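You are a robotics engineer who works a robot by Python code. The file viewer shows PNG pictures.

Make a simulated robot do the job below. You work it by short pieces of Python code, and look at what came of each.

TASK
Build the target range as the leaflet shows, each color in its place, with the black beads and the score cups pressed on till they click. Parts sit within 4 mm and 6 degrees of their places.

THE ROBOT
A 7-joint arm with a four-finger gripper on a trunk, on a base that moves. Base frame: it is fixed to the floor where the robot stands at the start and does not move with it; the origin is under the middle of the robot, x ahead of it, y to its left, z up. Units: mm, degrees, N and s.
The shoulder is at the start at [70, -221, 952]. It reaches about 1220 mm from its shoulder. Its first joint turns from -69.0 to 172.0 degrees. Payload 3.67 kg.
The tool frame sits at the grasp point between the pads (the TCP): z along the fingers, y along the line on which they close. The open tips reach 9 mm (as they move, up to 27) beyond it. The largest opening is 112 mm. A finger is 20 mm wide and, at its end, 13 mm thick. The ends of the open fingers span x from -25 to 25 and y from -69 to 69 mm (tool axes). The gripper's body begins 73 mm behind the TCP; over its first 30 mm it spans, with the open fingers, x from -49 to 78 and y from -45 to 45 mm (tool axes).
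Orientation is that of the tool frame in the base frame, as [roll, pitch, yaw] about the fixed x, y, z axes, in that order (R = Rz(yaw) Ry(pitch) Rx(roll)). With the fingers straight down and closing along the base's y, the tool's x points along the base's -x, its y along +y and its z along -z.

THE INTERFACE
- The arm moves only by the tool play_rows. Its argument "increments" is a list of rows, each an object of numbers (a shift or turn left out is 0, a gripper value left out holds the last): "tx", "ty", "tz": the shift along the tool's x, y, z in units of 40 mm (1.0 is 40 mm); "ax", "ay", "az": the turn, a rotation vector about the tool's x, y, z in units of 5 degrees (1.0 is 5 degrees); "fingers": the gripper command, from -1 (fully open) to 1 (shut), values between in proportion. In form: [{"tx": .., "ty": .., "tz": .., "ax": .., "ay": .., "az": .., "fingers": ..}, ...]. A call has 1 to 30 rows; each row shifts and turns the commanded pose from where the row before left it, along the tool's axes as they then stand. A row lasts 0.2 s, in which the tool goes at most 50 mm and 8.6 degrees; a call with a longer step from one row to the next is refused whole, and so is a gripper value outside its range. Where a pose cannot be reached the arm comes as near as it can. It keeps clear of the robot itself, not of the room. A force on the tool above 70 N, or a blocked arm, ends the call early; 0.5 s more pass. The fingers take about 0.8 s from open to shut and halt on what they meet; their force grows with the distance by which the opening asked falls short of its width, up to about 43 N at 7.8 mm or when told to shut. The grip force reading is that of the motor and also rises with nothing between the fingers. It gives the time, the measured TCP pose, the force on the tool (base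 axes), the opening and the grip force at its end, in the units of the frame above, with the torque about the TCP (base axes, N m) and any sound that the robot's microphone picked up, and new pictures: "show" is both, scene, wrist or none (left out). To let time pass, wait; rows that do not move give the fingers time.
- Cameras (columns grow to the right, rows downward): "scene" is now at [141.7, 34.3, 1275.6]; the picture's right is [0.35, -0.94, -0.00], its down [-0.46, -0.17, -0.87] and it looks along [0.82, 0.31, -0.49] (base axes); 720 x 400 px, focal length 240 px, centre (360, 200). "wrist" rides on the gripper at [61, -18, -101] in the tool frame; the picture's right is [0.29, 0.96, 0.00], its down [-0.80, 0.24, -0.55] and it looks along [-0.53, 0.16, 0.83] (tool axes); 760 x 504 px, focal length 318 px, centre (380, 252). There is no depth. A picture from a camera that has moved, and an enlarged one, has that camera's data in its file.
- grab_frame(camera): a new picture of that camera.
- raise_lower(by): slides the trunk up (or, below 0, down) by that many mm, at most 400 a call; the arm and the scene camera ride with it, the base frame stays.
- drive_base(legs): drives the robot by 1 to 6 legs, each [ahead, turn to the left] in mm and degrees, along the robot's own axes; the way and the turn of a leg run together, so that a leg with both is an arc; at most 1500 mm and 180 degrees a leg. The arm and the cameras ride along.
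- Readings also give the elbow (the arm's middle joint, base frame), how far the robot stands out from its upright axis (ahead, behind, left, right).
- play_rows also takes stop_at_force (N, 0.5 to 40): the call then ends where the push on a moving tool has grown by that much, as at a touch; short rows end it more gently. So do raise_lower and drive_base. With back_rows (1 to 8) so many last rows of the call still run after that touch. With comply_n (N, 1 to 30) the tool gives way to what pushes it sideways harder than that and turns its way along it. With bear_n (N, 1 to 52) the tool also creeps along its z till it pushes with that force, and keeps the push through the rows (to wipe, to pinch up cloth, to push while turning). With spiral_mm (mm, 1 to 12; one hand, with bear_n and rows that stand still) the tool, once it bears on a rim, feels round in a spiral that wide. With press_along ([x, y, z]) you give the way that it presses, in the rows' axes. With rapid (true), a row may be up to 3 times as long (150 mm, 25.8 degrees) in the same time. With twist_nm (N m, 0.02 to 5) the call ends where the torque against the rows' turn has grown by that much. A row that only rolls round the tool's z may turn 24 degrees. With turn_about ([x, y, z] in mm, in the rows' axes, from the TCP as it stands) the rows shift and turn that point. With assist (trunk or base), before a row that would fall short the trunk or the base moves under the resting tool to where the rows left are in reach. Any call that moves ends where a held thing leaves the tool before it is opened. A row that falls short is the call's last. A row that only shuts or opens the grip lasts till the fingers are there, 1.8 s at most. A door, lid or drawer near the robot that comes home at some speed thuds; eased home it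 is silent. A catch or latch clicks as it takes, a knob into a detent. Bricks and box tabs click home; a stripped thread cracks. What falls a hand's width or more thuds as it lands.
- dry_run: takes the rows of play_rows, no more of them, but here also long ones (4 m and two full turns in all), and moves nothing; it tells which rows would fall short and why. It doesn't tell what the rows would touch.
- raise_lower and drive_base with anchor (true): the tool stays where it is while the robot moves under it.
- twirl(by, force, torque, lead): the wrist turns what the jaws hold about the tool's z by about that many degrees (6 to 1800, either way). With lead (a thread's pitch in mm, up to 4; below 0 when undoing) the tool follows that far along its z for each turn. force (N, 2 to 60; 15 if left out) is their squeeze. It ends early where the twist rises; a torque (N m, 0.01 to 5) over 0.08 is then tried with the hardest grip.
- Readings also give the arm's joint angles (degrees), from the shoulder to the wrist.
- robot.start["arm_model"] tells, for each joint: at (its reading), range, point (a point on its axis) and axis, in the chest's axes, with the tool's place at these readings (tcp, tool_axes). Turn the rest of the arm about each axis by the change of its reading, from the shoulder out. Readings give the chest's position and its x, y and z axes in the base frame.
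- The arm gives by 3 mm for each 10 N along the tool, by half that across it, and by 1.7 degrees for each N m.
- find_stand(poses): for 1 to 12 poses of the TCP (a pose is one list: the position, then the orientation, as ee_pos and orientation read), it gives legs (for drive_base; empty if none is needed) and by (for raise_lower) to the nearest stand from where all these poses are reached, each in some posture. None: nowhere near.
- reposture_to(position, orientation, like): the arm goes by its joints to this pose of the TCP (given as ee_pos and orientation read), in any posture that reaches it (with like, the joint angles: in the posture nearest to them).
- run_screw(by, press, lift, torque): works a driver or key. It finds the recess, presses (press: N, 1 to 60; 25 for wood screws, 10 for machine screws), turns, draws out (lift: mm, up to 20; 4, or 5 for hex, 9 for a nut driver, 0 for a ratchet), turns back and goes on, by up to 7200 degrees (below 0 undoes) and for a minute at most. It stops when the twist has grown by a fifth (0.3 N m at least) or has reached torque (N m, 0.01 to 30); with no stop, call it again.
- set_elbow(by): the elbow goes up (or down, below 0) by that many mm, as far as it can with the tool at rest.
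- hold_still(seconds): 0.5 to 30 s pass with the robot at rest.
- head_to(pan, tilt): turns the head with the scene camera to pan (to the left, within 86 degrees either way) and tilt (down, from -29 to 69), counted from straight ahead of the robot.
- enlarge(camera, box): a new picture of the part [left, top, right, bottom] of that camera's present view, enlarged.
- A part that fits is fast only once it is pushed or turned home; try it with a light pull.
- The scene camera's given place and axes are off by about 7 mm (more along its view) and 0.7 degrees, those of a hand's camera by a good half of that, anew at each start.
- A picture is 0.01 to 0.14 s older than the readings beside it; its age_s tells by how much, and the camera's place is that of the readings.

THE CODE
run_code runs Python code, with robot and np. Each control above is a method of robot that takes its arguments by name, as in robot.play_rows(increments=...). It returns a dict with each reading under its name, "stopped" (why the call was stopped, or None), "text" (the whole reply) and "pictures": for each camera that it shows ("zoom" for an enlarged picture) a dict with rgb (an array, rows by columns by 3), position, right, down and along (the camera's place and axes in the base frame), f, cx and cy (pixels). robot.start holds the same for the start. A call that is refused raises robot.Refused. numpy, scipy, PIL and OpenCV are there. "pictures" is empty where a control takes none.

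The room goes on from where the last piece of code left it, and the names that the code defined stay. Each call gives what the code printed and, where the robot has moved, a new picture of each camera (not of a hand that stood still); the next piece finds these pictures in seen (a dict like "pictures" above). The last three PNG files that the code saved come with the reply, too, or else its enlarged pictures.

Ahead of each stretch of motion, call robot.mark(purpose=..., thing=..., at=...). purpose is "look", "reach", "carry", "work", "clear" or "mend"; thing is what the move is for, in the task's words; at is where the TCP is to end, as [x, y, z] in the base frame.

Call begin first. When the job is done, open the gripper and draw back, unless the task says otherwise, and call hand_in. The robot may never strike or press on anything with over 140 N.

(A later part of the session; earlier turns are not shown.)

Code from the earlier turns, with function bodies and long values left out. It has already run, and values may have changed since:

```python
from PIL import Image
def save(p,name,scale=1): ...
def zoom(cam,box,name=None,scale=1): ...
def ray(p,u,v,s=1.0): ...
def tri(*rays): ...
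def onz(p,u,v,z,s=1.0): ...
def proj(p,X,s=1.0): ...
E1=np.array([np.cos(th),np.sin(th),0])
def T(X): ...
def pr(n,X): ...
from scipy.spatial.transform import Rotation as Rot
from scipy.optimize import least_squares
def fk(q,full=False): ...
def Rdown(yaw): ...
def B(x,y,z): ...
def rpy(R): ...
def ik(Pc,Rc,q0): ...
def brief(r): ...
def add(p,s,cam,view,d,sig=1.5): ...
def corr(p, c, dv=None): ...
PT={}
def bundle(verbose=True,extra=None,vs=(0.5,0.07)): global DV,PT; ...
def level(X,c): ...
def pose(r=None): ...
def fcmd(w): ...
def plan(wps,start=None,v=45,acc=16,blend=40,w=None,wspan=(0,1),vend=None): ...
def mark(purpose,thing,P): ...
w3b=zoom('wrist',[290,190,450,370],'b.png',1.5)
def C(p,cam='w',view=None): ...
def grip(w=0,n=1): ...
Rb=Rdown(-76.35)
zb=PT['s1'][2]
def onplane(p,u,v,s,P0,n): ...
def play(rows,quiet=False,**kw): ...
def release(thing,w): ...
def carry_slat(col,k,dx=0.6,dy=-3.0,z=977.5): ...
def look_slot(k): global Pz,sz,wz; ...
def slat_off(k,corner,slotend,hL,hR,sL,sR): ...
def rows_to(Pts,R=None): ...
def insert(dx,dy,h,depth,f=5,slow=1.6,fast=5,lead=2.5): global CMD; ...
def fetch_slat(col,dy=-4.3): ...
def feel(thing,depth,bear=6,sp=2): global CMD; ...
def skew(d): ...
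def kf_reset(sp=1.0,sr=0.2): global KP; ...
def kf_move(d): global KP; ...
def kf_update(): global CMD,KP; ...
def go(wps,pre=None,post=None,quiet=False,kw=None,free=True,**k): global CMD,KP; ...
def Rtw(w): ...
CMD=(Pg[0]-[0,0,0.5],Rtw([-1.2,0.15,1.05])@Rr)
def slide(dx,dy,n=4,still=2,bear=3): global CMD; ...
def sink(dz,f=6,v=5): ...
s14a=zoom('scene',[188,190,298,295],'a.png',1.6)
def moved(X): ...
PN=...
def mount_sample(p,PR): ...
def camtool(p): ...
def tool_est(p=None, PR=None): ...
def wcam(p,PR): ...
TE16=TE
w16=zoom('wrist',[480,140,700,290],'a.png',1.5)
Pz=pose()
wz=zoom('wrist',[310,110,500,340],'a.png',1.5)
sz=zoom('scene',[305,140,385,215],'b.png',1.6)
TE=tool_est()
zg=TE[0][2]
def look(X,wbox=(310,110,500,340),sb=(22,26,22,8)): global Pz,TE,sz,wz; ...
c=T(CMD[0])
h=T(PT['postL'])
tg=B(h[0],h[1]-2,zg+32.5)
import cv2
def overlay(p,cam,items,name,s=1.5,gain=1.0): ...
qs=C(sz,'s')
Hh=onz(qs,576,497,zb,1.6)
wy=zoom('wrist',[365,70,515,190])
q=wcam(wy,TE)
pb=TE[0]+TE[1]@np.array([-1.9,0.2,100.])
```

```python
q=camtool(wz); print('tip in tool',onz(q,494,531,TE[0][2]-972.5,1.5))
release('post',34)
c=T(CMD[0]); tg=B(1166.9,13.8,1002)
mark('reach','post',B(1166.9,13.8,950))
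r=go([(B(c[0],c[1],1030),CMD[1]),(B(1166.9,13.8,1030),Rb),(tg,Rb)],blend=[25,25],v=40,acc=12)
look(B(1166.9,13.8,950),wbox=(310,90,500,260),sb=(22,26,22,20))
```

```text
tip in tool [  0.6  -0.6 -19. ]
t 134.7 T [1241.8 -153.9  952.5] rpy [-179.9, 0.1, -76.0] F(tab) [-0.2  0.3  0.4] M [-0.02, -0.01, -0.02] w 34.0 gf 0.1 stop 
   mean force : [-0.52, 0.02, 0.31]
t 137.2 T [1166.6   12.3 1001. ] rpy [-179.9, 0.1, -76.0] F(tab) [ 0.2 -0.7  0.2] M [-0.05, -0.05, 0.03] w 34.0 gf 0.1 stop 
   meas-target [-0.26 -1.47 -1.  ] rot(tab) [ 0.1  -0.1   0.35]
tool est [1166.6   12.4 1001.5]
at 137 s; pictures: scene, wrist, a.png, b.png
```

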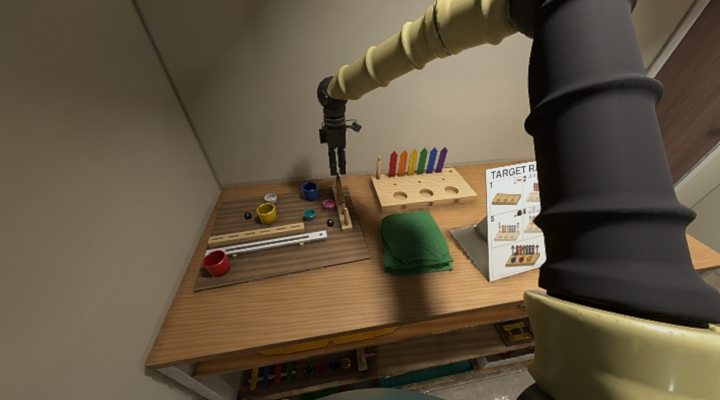

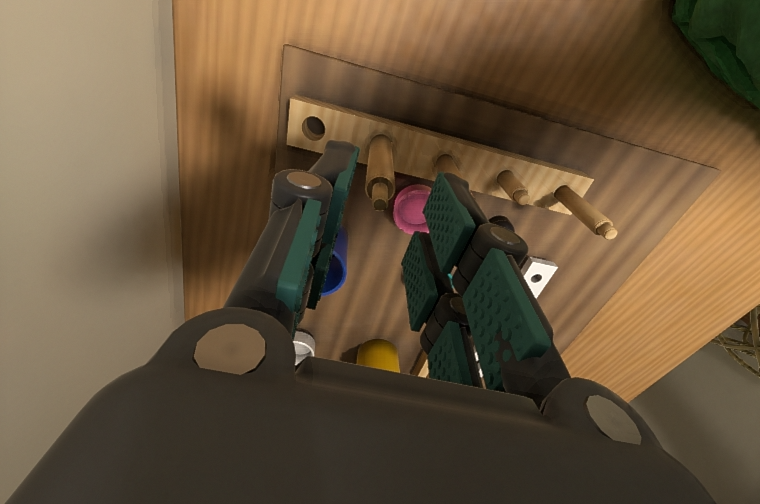

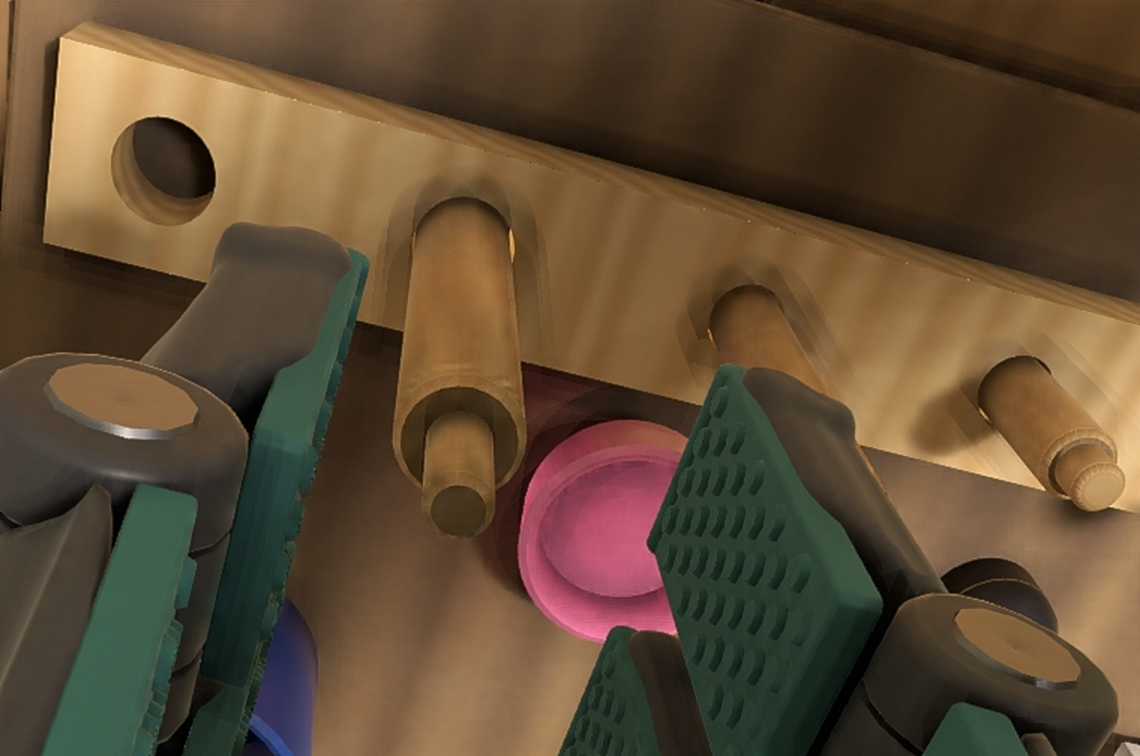

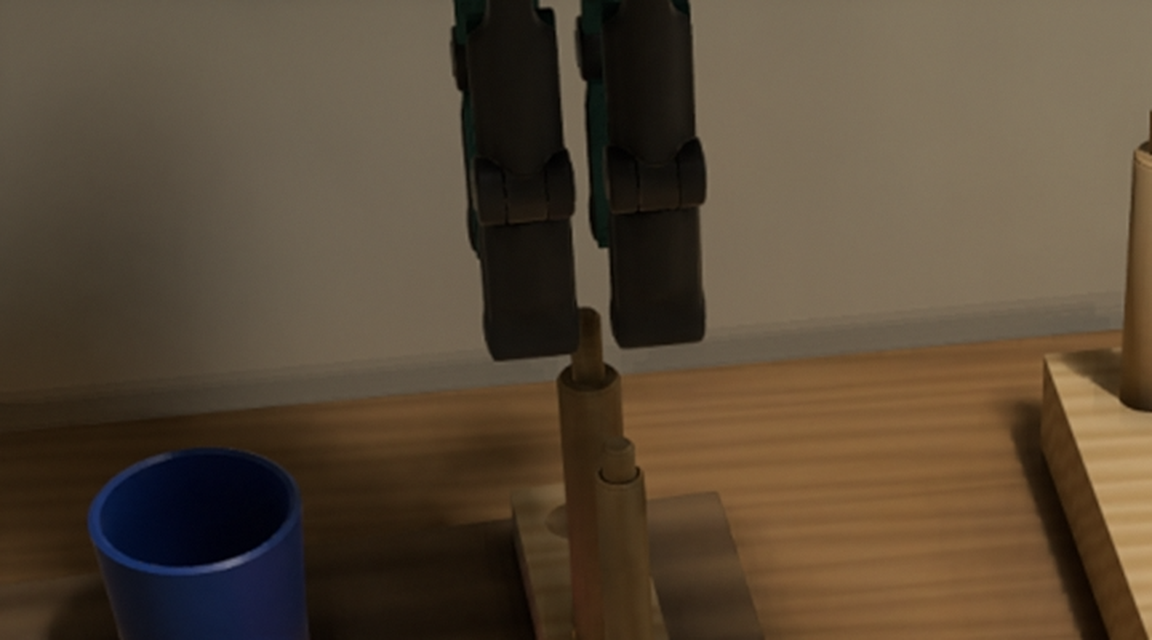

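```python
q=wcam(wz,TE); sh=onz(q,459,443,947.5,1.5); pr('shoulder',sh); pr('tip',onz(q,458,510,967,1.5)); pr('foot',onz(q,463,247,866.7,1.5))
D=sh-TE[1][:,0]*0.5-TE[0]; D[2]=0; print(T(D)); assert np.linalg.norm(D)<4
r=go([(CMD[0]+D+[0,0,-22],CMD[1]),(CMD[0]+D+[0,0,-(TE[0][2]-949)],CMD[1])],v=22,acc=9,blend=15,post=grip(3))
look(B(1166.9,13.8,950),sb=(22,26,22,20)); zg=TE[0][2]
```

```text
shoulder               [1129.7  295.5  947.5]  table: [1167.7   13.4  947.5]
tip                    [1130.  295.  967.]  table: [1167.8   12.8  967. ]
foot                   [1129.8  294.9  866.7]  table: [1167.6   12.8  866.7]
[1.1 1.5 0. ]
t 139.0 T [1167.9   13.   949.3] rpy [-179.9, 0.1, -76.0] F(tab) [-0.6 -0.2 -0.2] M [0.01, -0.03, -0.02] w 12.4 gf 31.3 stop 
   meas-target [ 0.11 -2.03 -0.03] rot(tab) [ 0.09 -0.08  0.32]
tool est [1167.1   13.1  949.7]
at 139 s; pictures: scene, wrist, a.png, b.png
```

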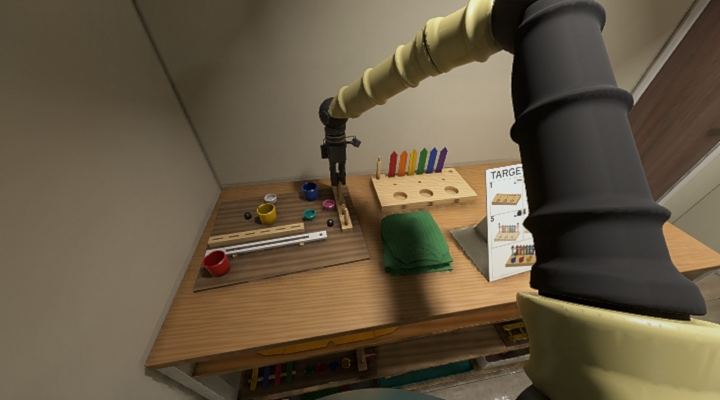

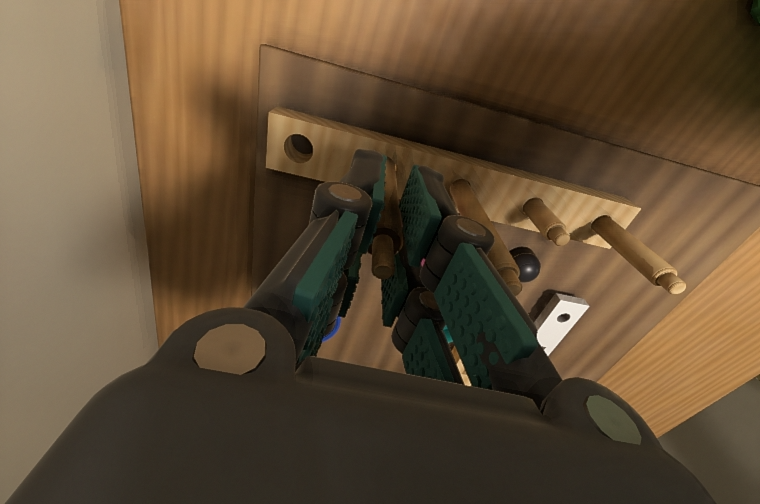

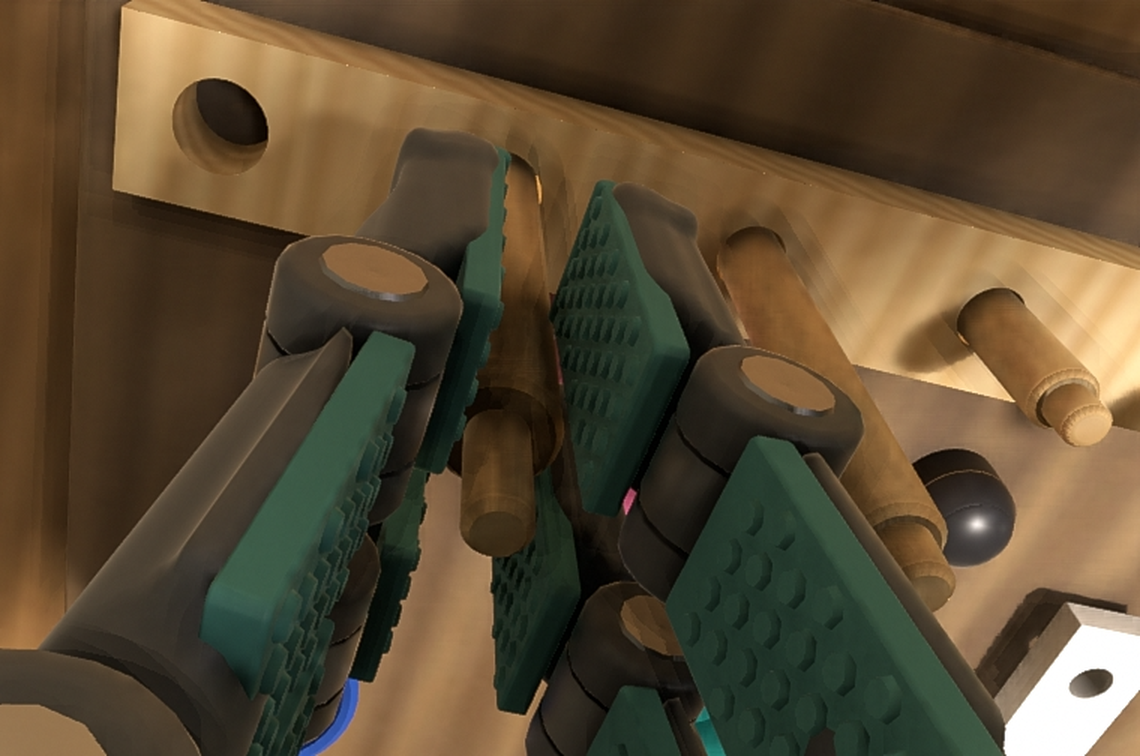

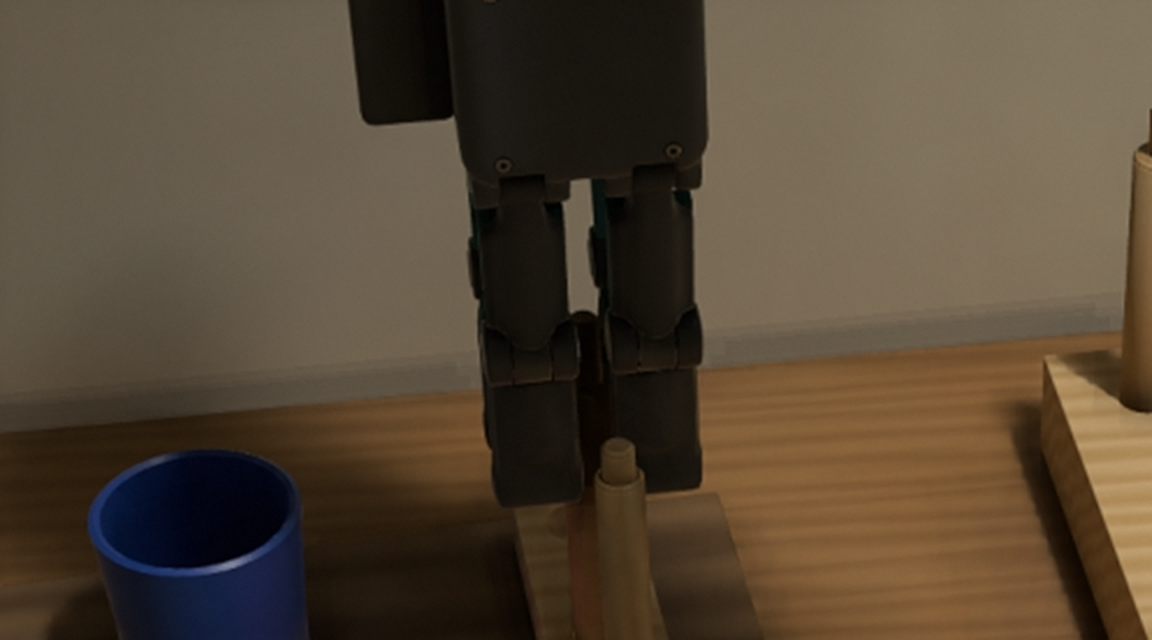

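```python
q=camtool(wz); print('tip',onz(q,497,534,zg-967,1.5))
c=T(CMD[0]); h=T(PT['postR']); tg=B(h[0],h[1]+0.7,zg+33)
mark('carry','post',tg-[0,0,27])
r=go([(B(c[0],c[1],1010),CMD[1]),(B(1175,-440,1010),Rb),(B(h[0],h[1]+0.7,1005),Rb),(tg,Rb)],blend=[30,35,15],v=46,acc=11)
look(PT['postR'],wbox=(345,110,465,200))
```

```text
tip [ -0.9   0.2 -17.3]
t 143.5 T [1236.5 -464.7  981.7] rpy [-179.9, 0.1, -76.0] F(tab) [ 0.6  0.6 -0.6] M [0.0, 0.0, -0.01] w 12.4 gf 30.5 stop 
   meas-target [ 0.05 -3.12 -1.  ] rot(tab) [ 0.1  -0.1   0.35]
tool est [1235.5 -464.6  981.1]
at 143 s; pictures: scene, wrist, a.png, b.png
```

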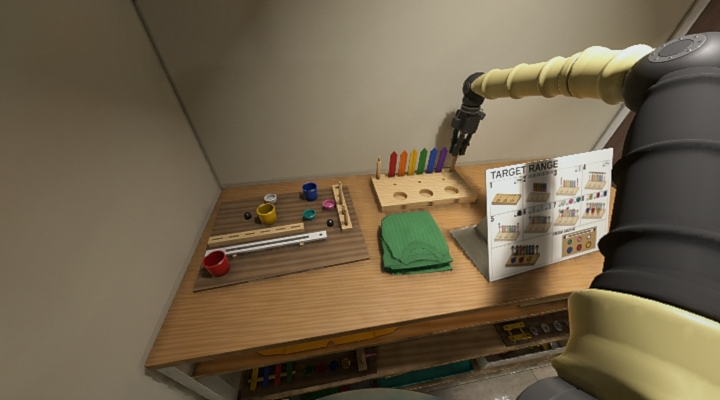

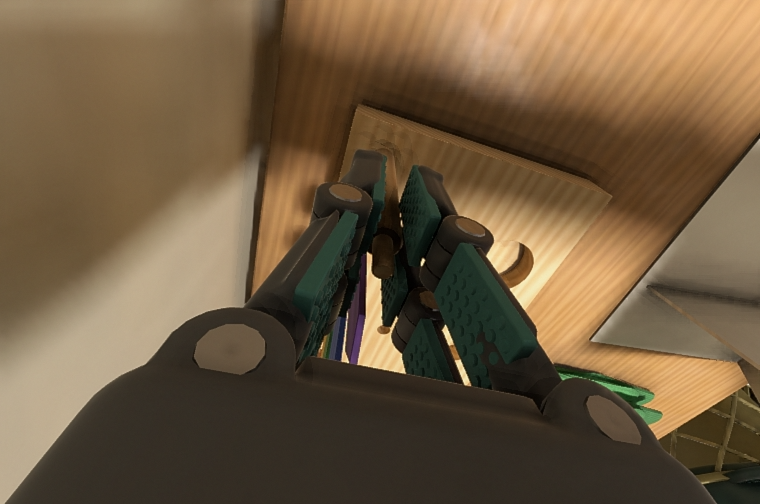

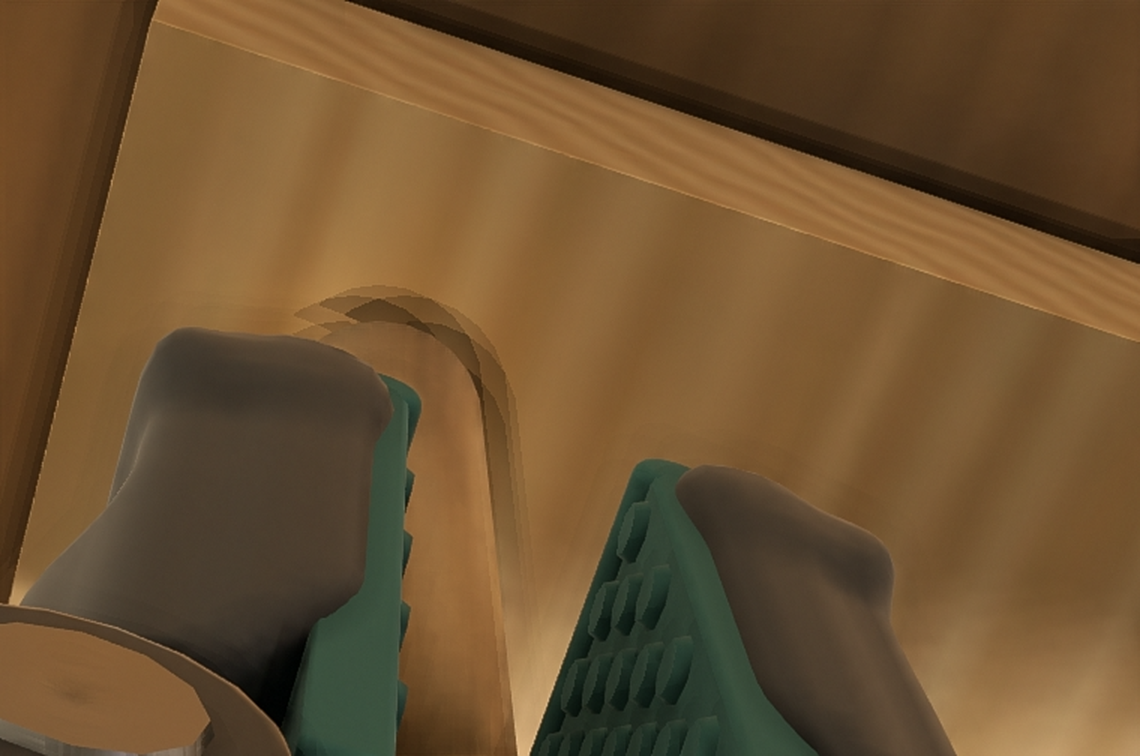

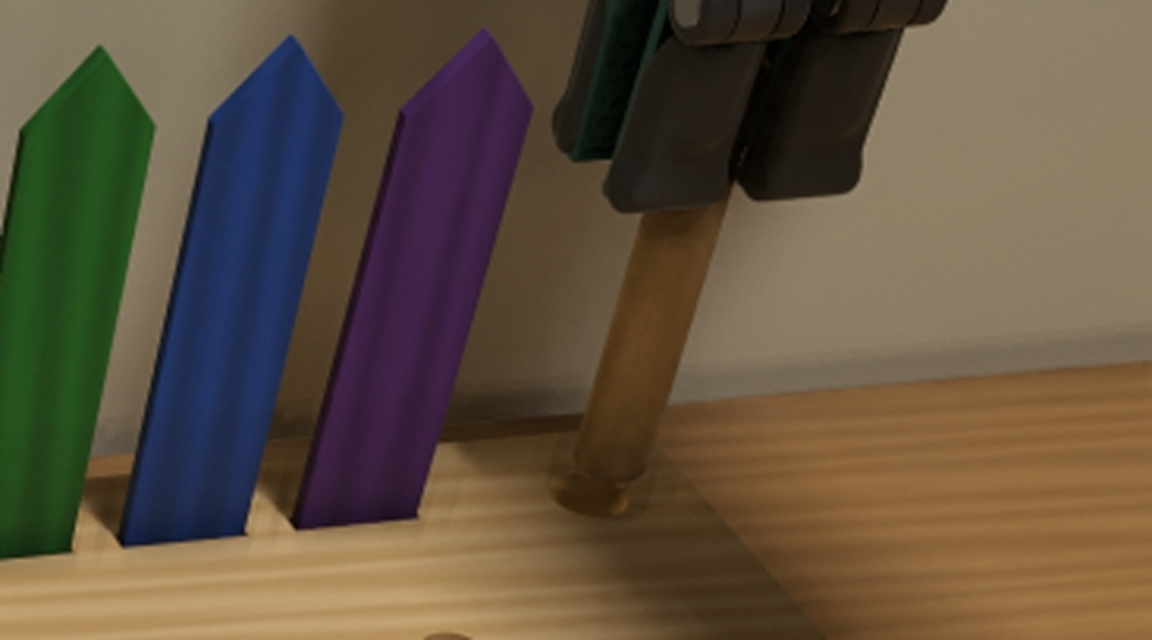

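```python
def fitc(q,uvs,z,r=None,s=1.5,c0=None):
    X=np.array([onz(q,u,v,z,s) for u,v in uvs])[:,:2]
    c0=X.mean(0) if c0 is None else np.array(c0)[:2]
    if r is None:
        f=lambda p: np.linalg.norm(X-p[:2],axis=1)-p[2]; s_=least_squares(f,[*c0,10]); print('   r',round(s_.x[2],2),'res',np.round(s_.fun,2).tolist()); return np.array([*s_.x[:2],z])
    f=lambda p: np.linalg.norm(X-p,axis=1)-r; s_=least_squares(f,c0); print('   res',np.round(s_.fun,2).tolist()); return np.array([*s_.x,z])
q=wcam(wz,TE); zbot=TE[0][2]-(zg-848)
pb=fitc(q,[(340,333),(388,321),(440,340),(475,385)],zbot+1,8,c0=TE[0]); pr('post bottom',pb)
hole=onz(q,153,21,zb,1.5)+B(-24.8,24.8,0); pr('hole',hole); d=T(pb-hole); print(d)
qs=C(sz,'s'); Hh=onz(qs,590,495,zb,1.6); pr('hole (head)',Hh)
for n,uv in dict(bot=(610,462),up=(678,225)).items(): pr(n,onplane(qs,*uv,1.6,Hh+E1*d[0],E1))
```

```text
res [-0.14, 0.13, 0.04, -0.09]
post bottom            [1310.9 -151.5  880.4]  table: [1235.3 -464.1  880.4]
hole                   [1309.7 -148.8  873.3]  table: [1234.8 -461.3  873.3]
[ 0.6 -2.9  7.1]
hole (head)            [1311.4 -150.2  873.3]  table: [1236.1 -463.   873.3]
bot                    [1312.6 -152.9  881.3]  table: [1236.7 -465.9  881.3]
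up                     [1312.5 -152.3  940.8]  table: [1236.7 -465.3  940.8]
at 143 s; pictures: none, as the robot has not moved
```

```python
d=insert(-0.6,2.9,6.2,22,f=8,lead=2.0)
look(PT['postR'],wbox=(345,110,465,200))
```

```text
t 145.4 T [1235.8 -457.8  974. ] rpy [-179.8, 0.2, -76.3] F(tab) [0.2 0.1 0.9] M [-0.12, -0.04, -0.03] w 12.4 gf 29.7 stop stopped in row 7: the force on the tool changed by as much as was asked; the commanded pose now lies on the row's line, as far along as the tool got
sunk 7.7 depth 1.5
tool est [1235.2 -458.   974.1]
at 145 s; pictures: scene, wrist, a.png, b.png
```

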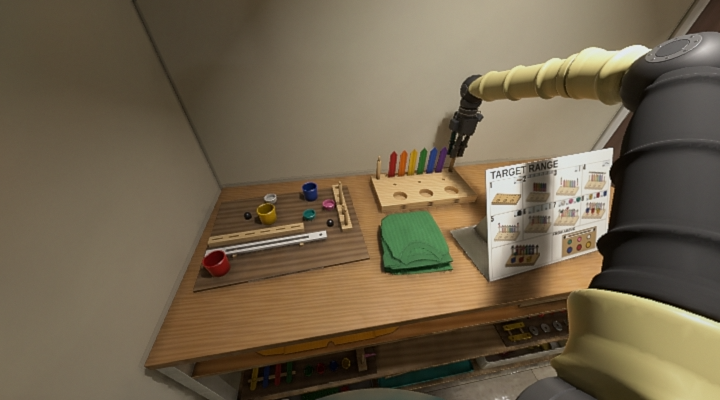

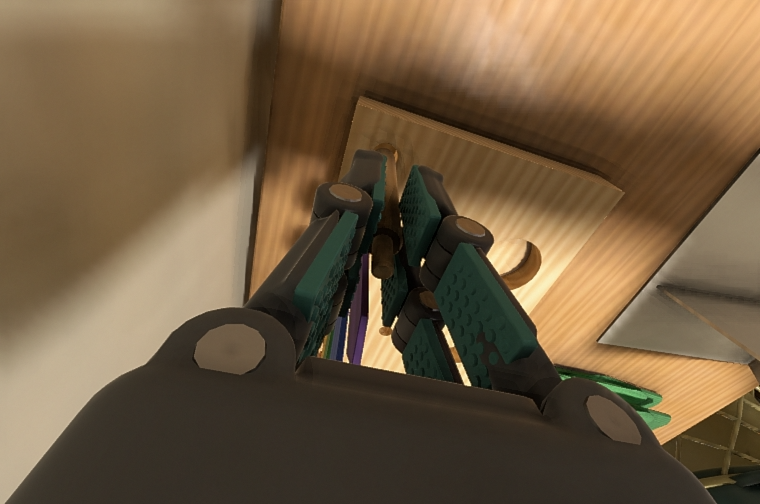

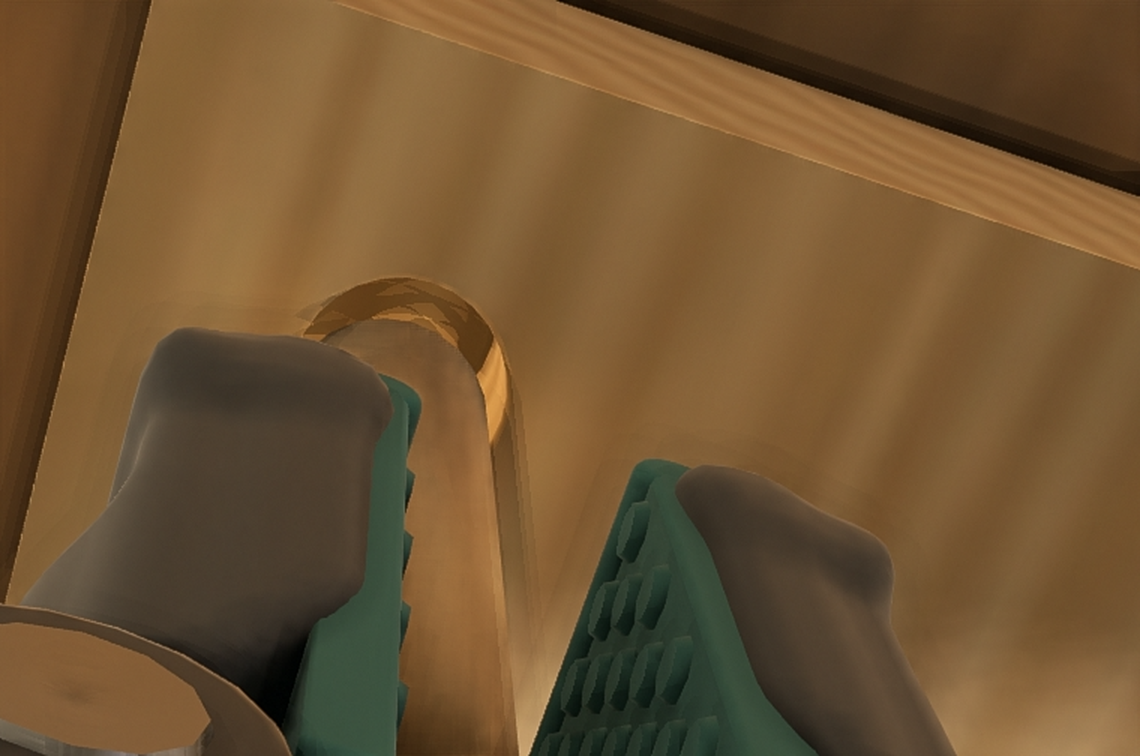

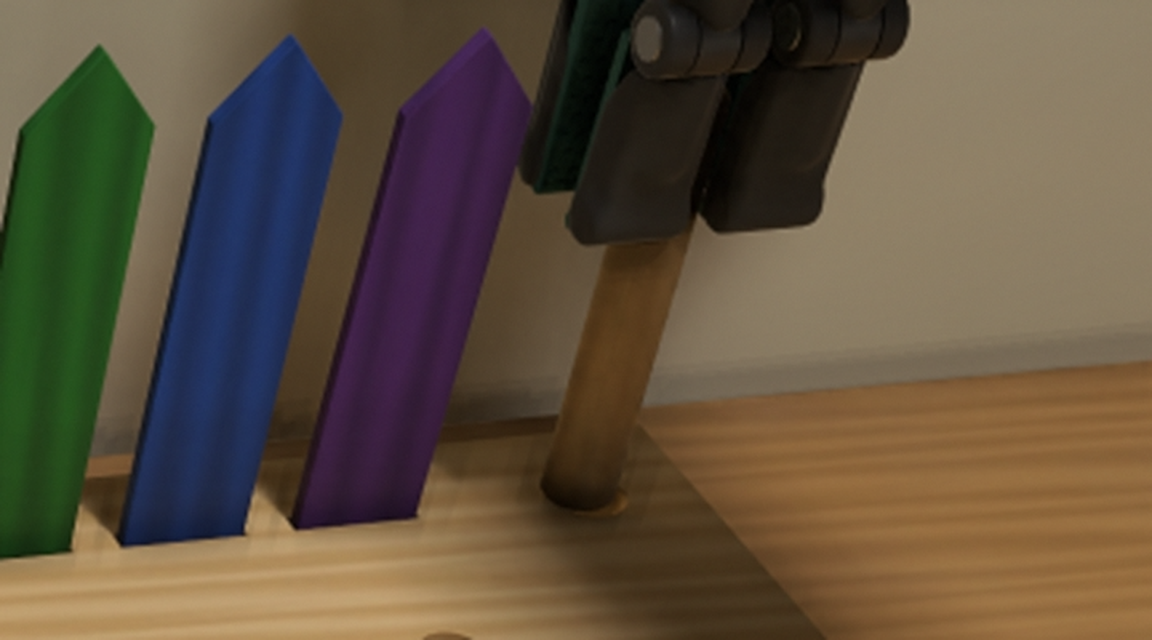

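```python
q=wcam(wz,TE)
pb=fitc(q,[(340,332),(388,320),(440,339),(475,384)],zb+1,8,c0=TE[0]); hole=fitc(q,[(310,328),(350,290),(405,278),(460,297),(500,345),(510,400)],zb,8.45,c0=TE[0]); d=T(pb-hole); print(d)
mark('work','post',pose()[0]-[0,0,20])
s_=slide(-d[0]*1.1,-d[1]*1.1)
if s_>1.5: sink(26-s_)
look(PT['postR'],wbox=(345,110,465,200))
```

```text
res [-0.14, 0.13, 0.05, -0.1]
   res [-0.09, 0.07, 0.07, -0.05, -0.08, 0.06]
[0.7 2.8 1. ]
t 146.9 T [1235.2 -460.8  971.5] rpy [-179.8, 0.3, -76.3] F(tab) [0.2 0.3 0.5] M [0.02, -0.07, 0.0] w 12.4 gf 30.1 stop 
   mean force : [0.69, 0.75, -0.57]
sank 2.5
t 148.6 T [1234.7 -461.5  953.6] rpy [-179.6, 0.4, -76.2] F(tab) [ 1.9  1.7 -1. ] M [0.14, -0.1, -0.01] w 12.4 gf 30.5 stop stopped in row 6: the force on the tool changed by as much as was asked; the commanded pose now lies on the row's line, as far along as the tool got
sank 17.899999999999977
tool est [1234.6 -461.6  954. ]
at 149 s; pictures: scene, wrist, a.png, b.png
```

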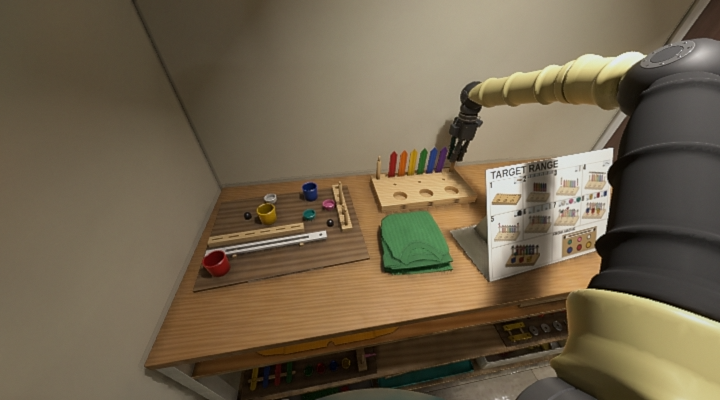

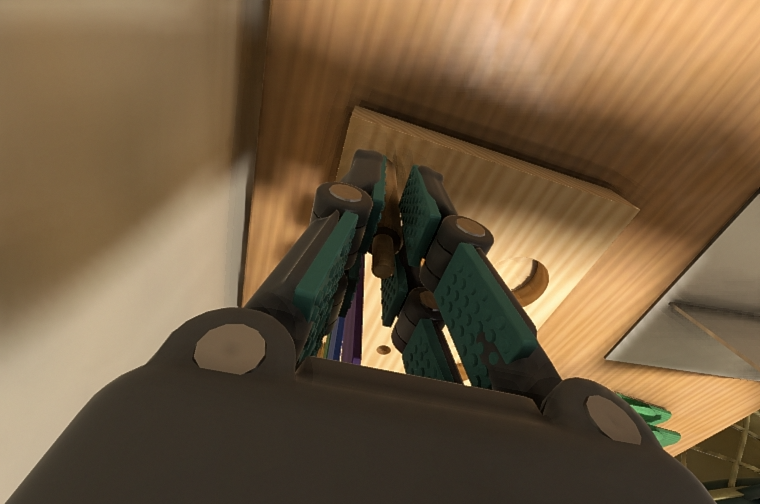

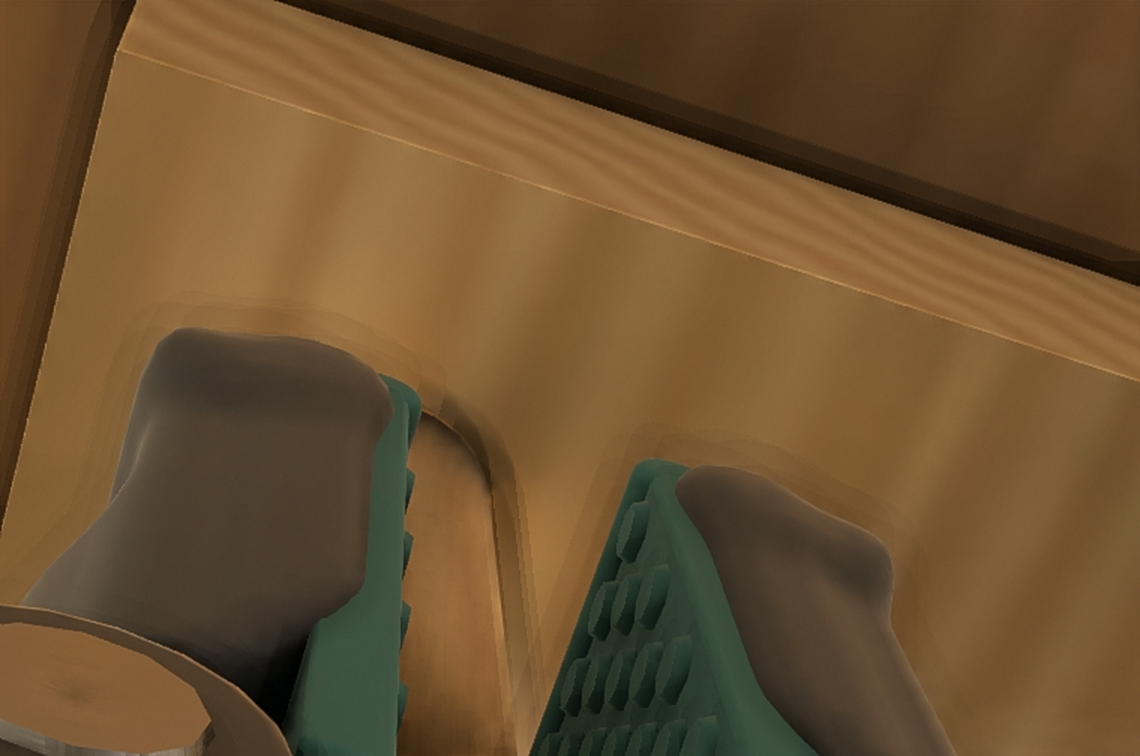

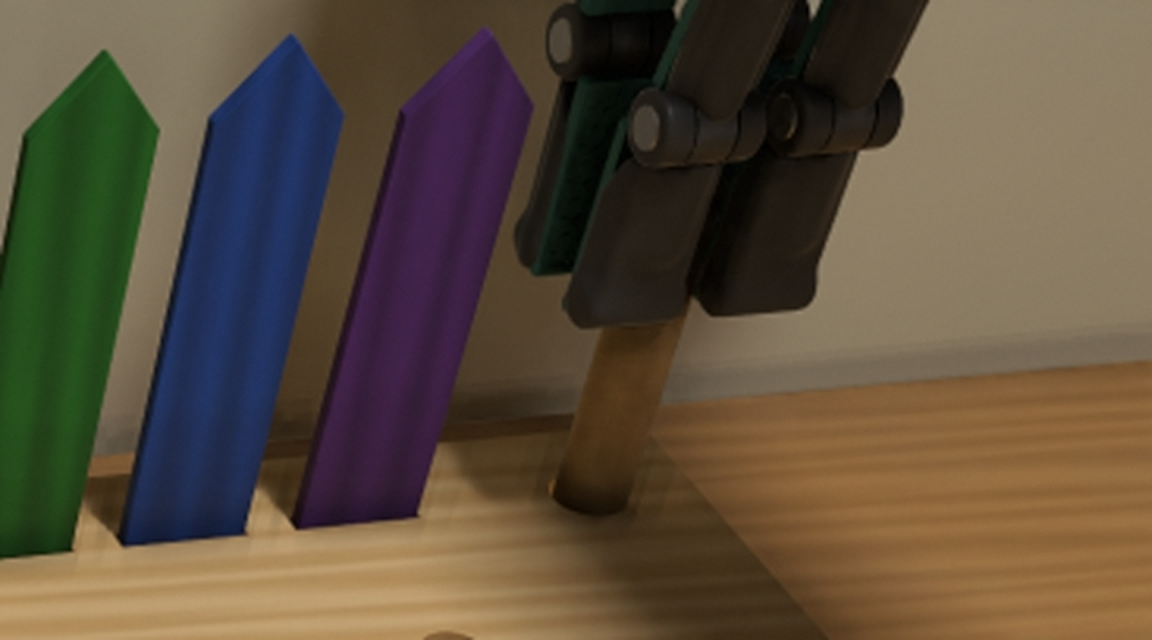

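```python
q=wcam(w16,TE16); print('rail hole dia',np.linalg.norm(onz(q,493,703,865.5,1.5)-onz(q,550,697,865.5,1.5)),np.linalg.norm(onz(q,528,680,865.5,1.5)-onz(q,513,721,865.5,1.5)))
q=C(w3b,'w','W3'); print('rail slot',np.linalg.norm(onz(q,671,268,865.5,1.5)-onz(q,709,277,865.5,1.5)),'end to hole',np.linalg.norm(onz(q,690,272,865.5,1.5)-onz(q,645,381,865.5,1.5)))
def kf_update(sp=1.6):
    global KP,CMD
    P,R=pose(); y=np.concatenate([P-CMD[0],Rot.from_matrix(R@CMD[1].T).as_rotvec()])
    N=np.diag([sp**2,sp**2,(1.3*sp)**2]+[np.radians(0.25)**2]*3); K=KP@np.linalg.inv(KP+N); x=K@y; KP=(np.eye(6)-K)@KP
    CMD=(CMD[0]+x[:3],Rot.from_rotvec(x[3:]).as_matrix()@CMD[1])
print('CMD',T(CMD[0]),'sd',np.sqrt(np.diag(KP))[:3],np.degrees(np.sqrt(np.diag(KP))[3:]))
release('post',42)
c=T(CMD[0]); tg=B(1232,-405,1098)
mark('clear','post',tg)
r=go([(B(c[0],c[1],1075),CMD[1]),(tg,Rb)],blend=[35],v=45,acc=14)
Pz=pose(); wz=zoom('wrist',[340,60,500,220],'a.png',1.5); TE=tool_est(); wy=zoom('wrist',[290,210,450,370],'b.png',1.5); TE17=TE; w17a,w17b=wz,wy
s17=zoom('scene',[368,140,468,190],'c.png',1.6)
```

```text
rail hole dia 10.902431809515116 10.482892725617463
rail slot 9.836427602791947 end to hole 36.10874883048437
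CMD [1235.2 -462.1  953.6] sd [0.5 0.4 2.1] [0.1 0.1 0.1]
t 150.0 T [1234.3 -462.4  954.4] rpy [-180.0, 0.0, -76.3] F(tab) [-0.  -0.2 -0.4] M [0.03, 0.0, -0.01] w 42.1 gf 0.0 stop 
   mean force : [0.18, 0.25, 0.02]
t 151.8 T [1230.  -404.8 1099.1] rpy [-179.9, -0.1, -76.4] F(tab) [ 0.3  0.7 -0.2] M [0.03, 0.0, -0.01] w 42.1 gf 0.1 stop 
   meas-target [-1.99  0.21  1.1 ] rot(tab) [-0.1  -0.1  -0.05]
at 152 s; pictures: scene, wrist, a.png, b.png, c.png
```

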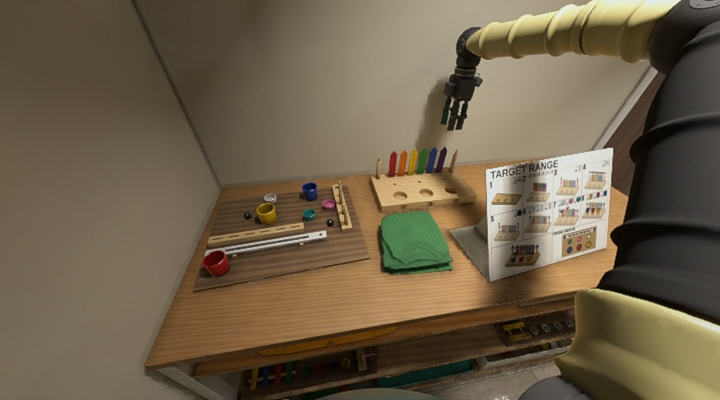

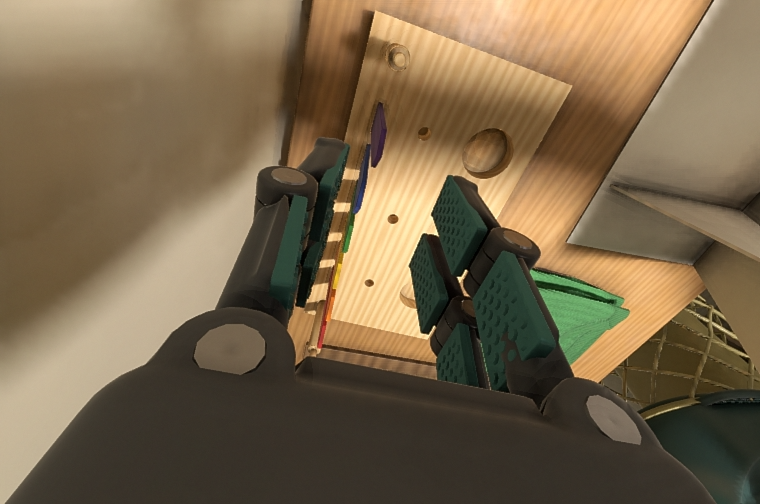

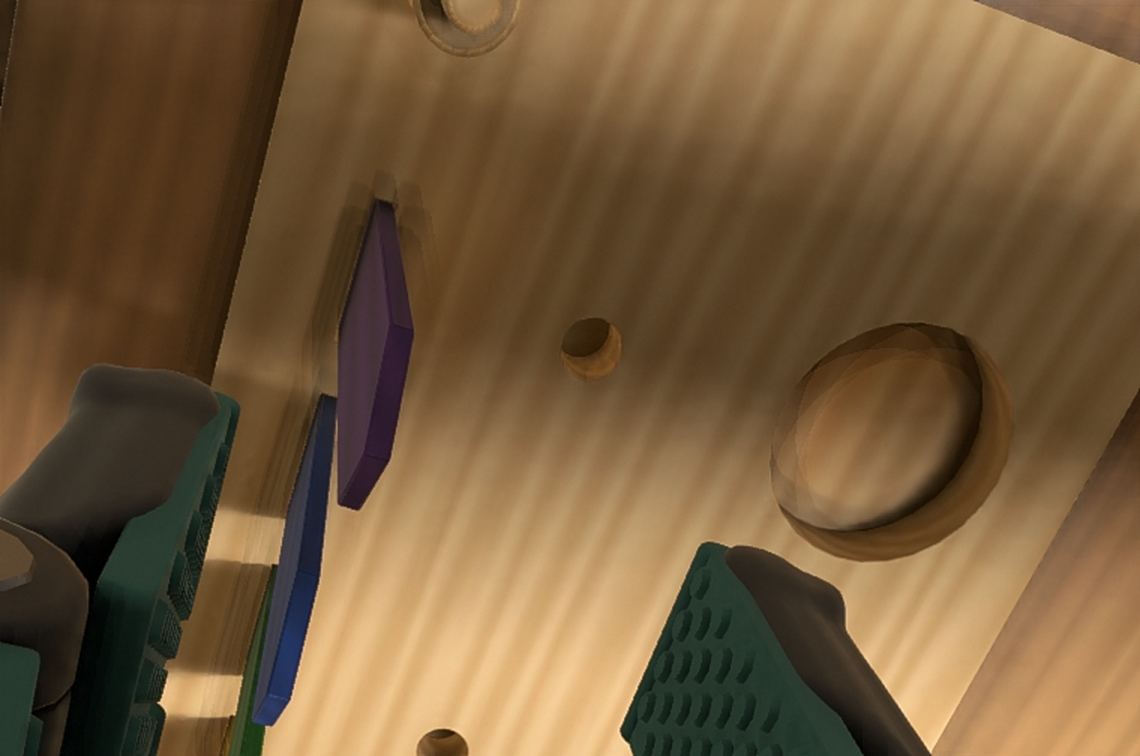

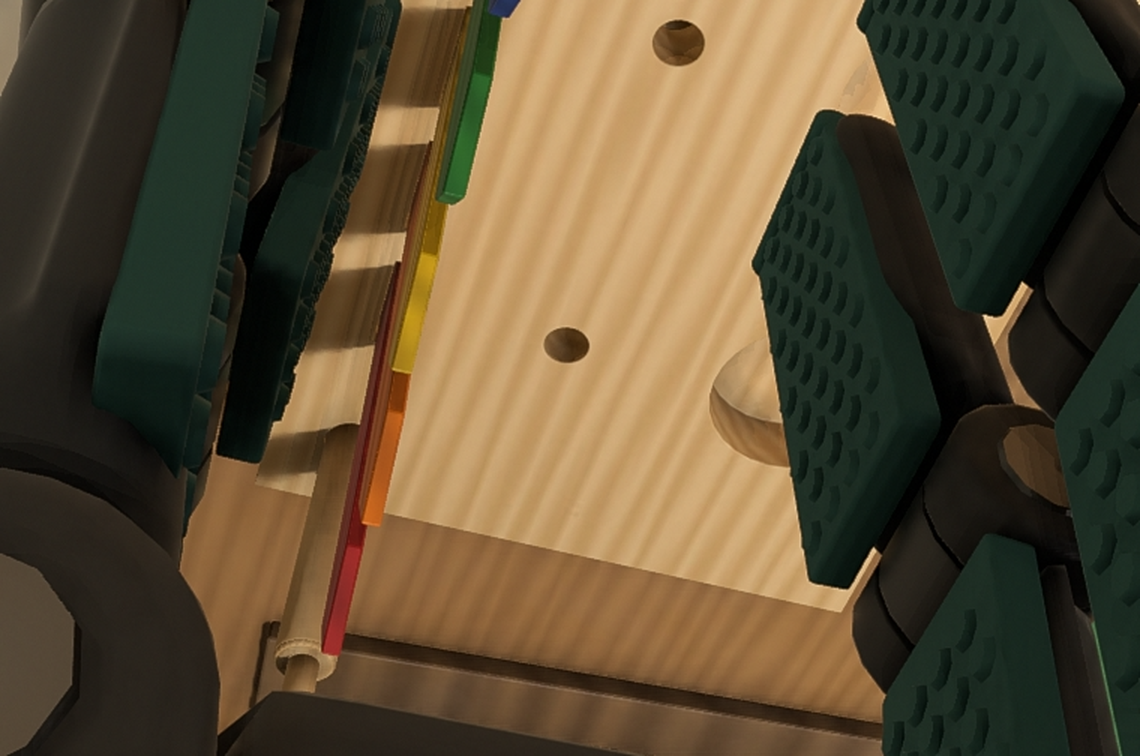

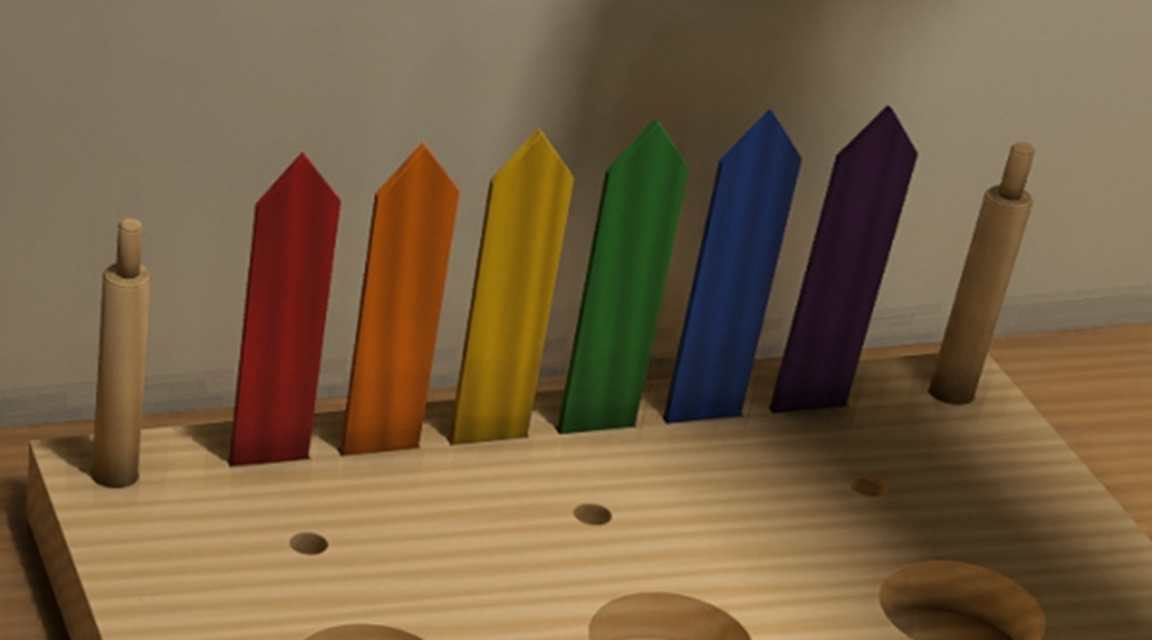

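```python
w17c=zoom('wrist',[350,0,470,100],'a.png',1.5)
qa=wcam(w17a,TE17); qb=wcam(w17b,TE17); qs=C(s17,'s')
for n,q,uv in [('st3',qa,(591,349)),('st2',qb,(678,43)),('st1',qb,(566,344)),('BL',qb,(256,484)),('FL',qb,(842,612))]: print(n,T(onz(q,*uv,zb,1.5)),T(onz(q,*uv,zb,1.5)-PT[n]))
tips={}
for n,q,uv,hv in [('purple',qa,(378,456),(889,106)),('blue',qa,(280,696),(770,110)),('green',qb,(450,194),(656,120)),('yellow',qb,(403,371),(540,128)),('orange',qb,(371,524),(422,143)),('red',qb,(331,654),(303,153))]:
    X,e=tri(ray(q,*uv,1.5),ray(qs,*hv,1.6)); tips[n]=onz(q,*uv,993.3,1.5); print(n,T(tips[n]),'tri',T(X),e)
pr('postL shoulder',onz(qb,306,666,953.3,1.5)); pr('postL tip head',onz(qs,129,224,972.5,1.6)); pr('postL sh head',onz(qs,127,273,953.3,1.6)); pr('postR tip head',onz(qs,1022,148,972.5,1.6)); pr('postR sh head',onz(qs,1010,196,953.3,1.6))
```

```text
st3 [1185.6 -404.6  873.3] [-1.5  2.4  0. ]
st2 [1186.6 -304.2  873.3] [-1.   2.1 -0. ]
st1 [1187.8 -204.   873.3] [-0.8  2.3 -0. ]
BL [1263.4 -124.4  873.3] [-1.3  2.9  0. ]
FL [1072.7 -122.1  873.3] [-1.2  3.   0. ]
purple [1232.  -405.5  993.3] tri [1232.1 -405.9  994.4] [0.09, 0.09]
blue [1236.1 -365.7  993.3] tri [1236.2 -366.1  994.4] [0.1, 0.1]
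green [1237.3 -325.4  993.3] tri [1237.1 -326.4  994.2] [0.37, 0.37]
yellow [1236.8 -285.1  993.3] tri [1236.9 -286.6  994.9] [0.05, 0.05]
orange [1234.7 -244.7  993.3] tri [1234.8 -245.9  994.4] [0.0, 0.0]
red [1235.3 -204.2  993.3] tri [1235.2 -206.1  994.5] [0.21, 0.21]
postL shoulder         [1236.9  156.1  953.3]  table: [1237.9 -147.8  953.3]
postL tip head         [1237.8  153.2  972.5]  table: [1238.1 -150.8  972.5]
postL sh head          [1239.4  152.7  953.3]  table: [1239.6 -151.6  953.3]
postR tip head         [1309.3 -148.6  972.5]  table: [1234.5 -460.9  972.5]
postR sh head          [1311.  -149.9  953.3]  table: [1235.8 -462.7  953.3]
at 152 s; pictures: a.png
```

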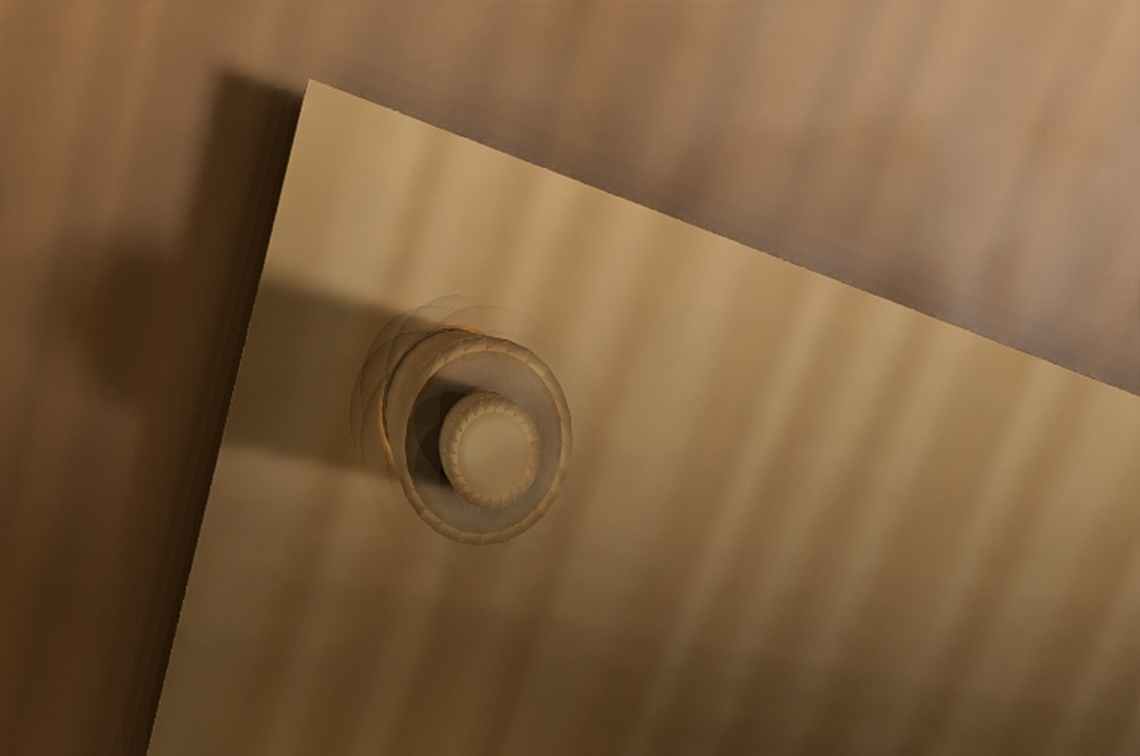

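```python
q=wcam(w17c,TE17); o=B(-1.2,2.4,0)
tR=onz(q,497,452,972.5,1.5)-o; pr('postR tip',tR); pr('BR',onz(q,310,79,zb,1.5)-o)
q=C(s14a,'s'); pr('railhL',PN['railhL']); pr('railhR',PN['railhR'])
rc=(PN['railhL']+PN['railhR'])/2; d=PN['railhR']-PN['railhL']; yawRail=np.degrees(np.arctan2(d[1],d[0])); print(T(rc),yawRail,np.linalg.norm(d))
Rl=Rdown(yawRail); tg=rc.copy(); tg[2]=925
mark('reach','rail',[rc[0],rc[1],879])
c=T(rc)
r=go([(B(1060,-20,1075),Rl),(B(c[0],c[1],1000),Rl),(tg,Rl)],blend=[120,60],v=48,acc=11)
look(rc,wbox=(290,0,520,370),sb=(75,30,75,30))
```

```text
postR tip              [1311.5 -150.5  972.5]  table: [1236.1 -463.3  972.5]
BR                     [1341.4 -168.4  873.3]  table: [1260.8 -487.9  873.3]
railhL                 [849.1 625.1 865.5]  table: [975.1 401.1 865.5]
railhR                 [937.  327.8 865.5]  table: [988.4  91.4 865.5]
[981.8 246.2 865.5] -73.52586405890492 309.9870106517077
t 156.8 T [984.2 246.8 926.2] rpy [-179.6, 0.1, -73.8] F(tab) [-0.   0.2 -1.1] M [0.02, 0.02, 0.01] w 42.1 gf 0.0 stop 
   meas-target [2.5  0.58 1.2 ] rot(tab) [ 0.12 -0.4  -0.27]
tool est [983.5 246.4 925.5]
at 157 s; pictures: scene, wrist, a.png, b.png
```

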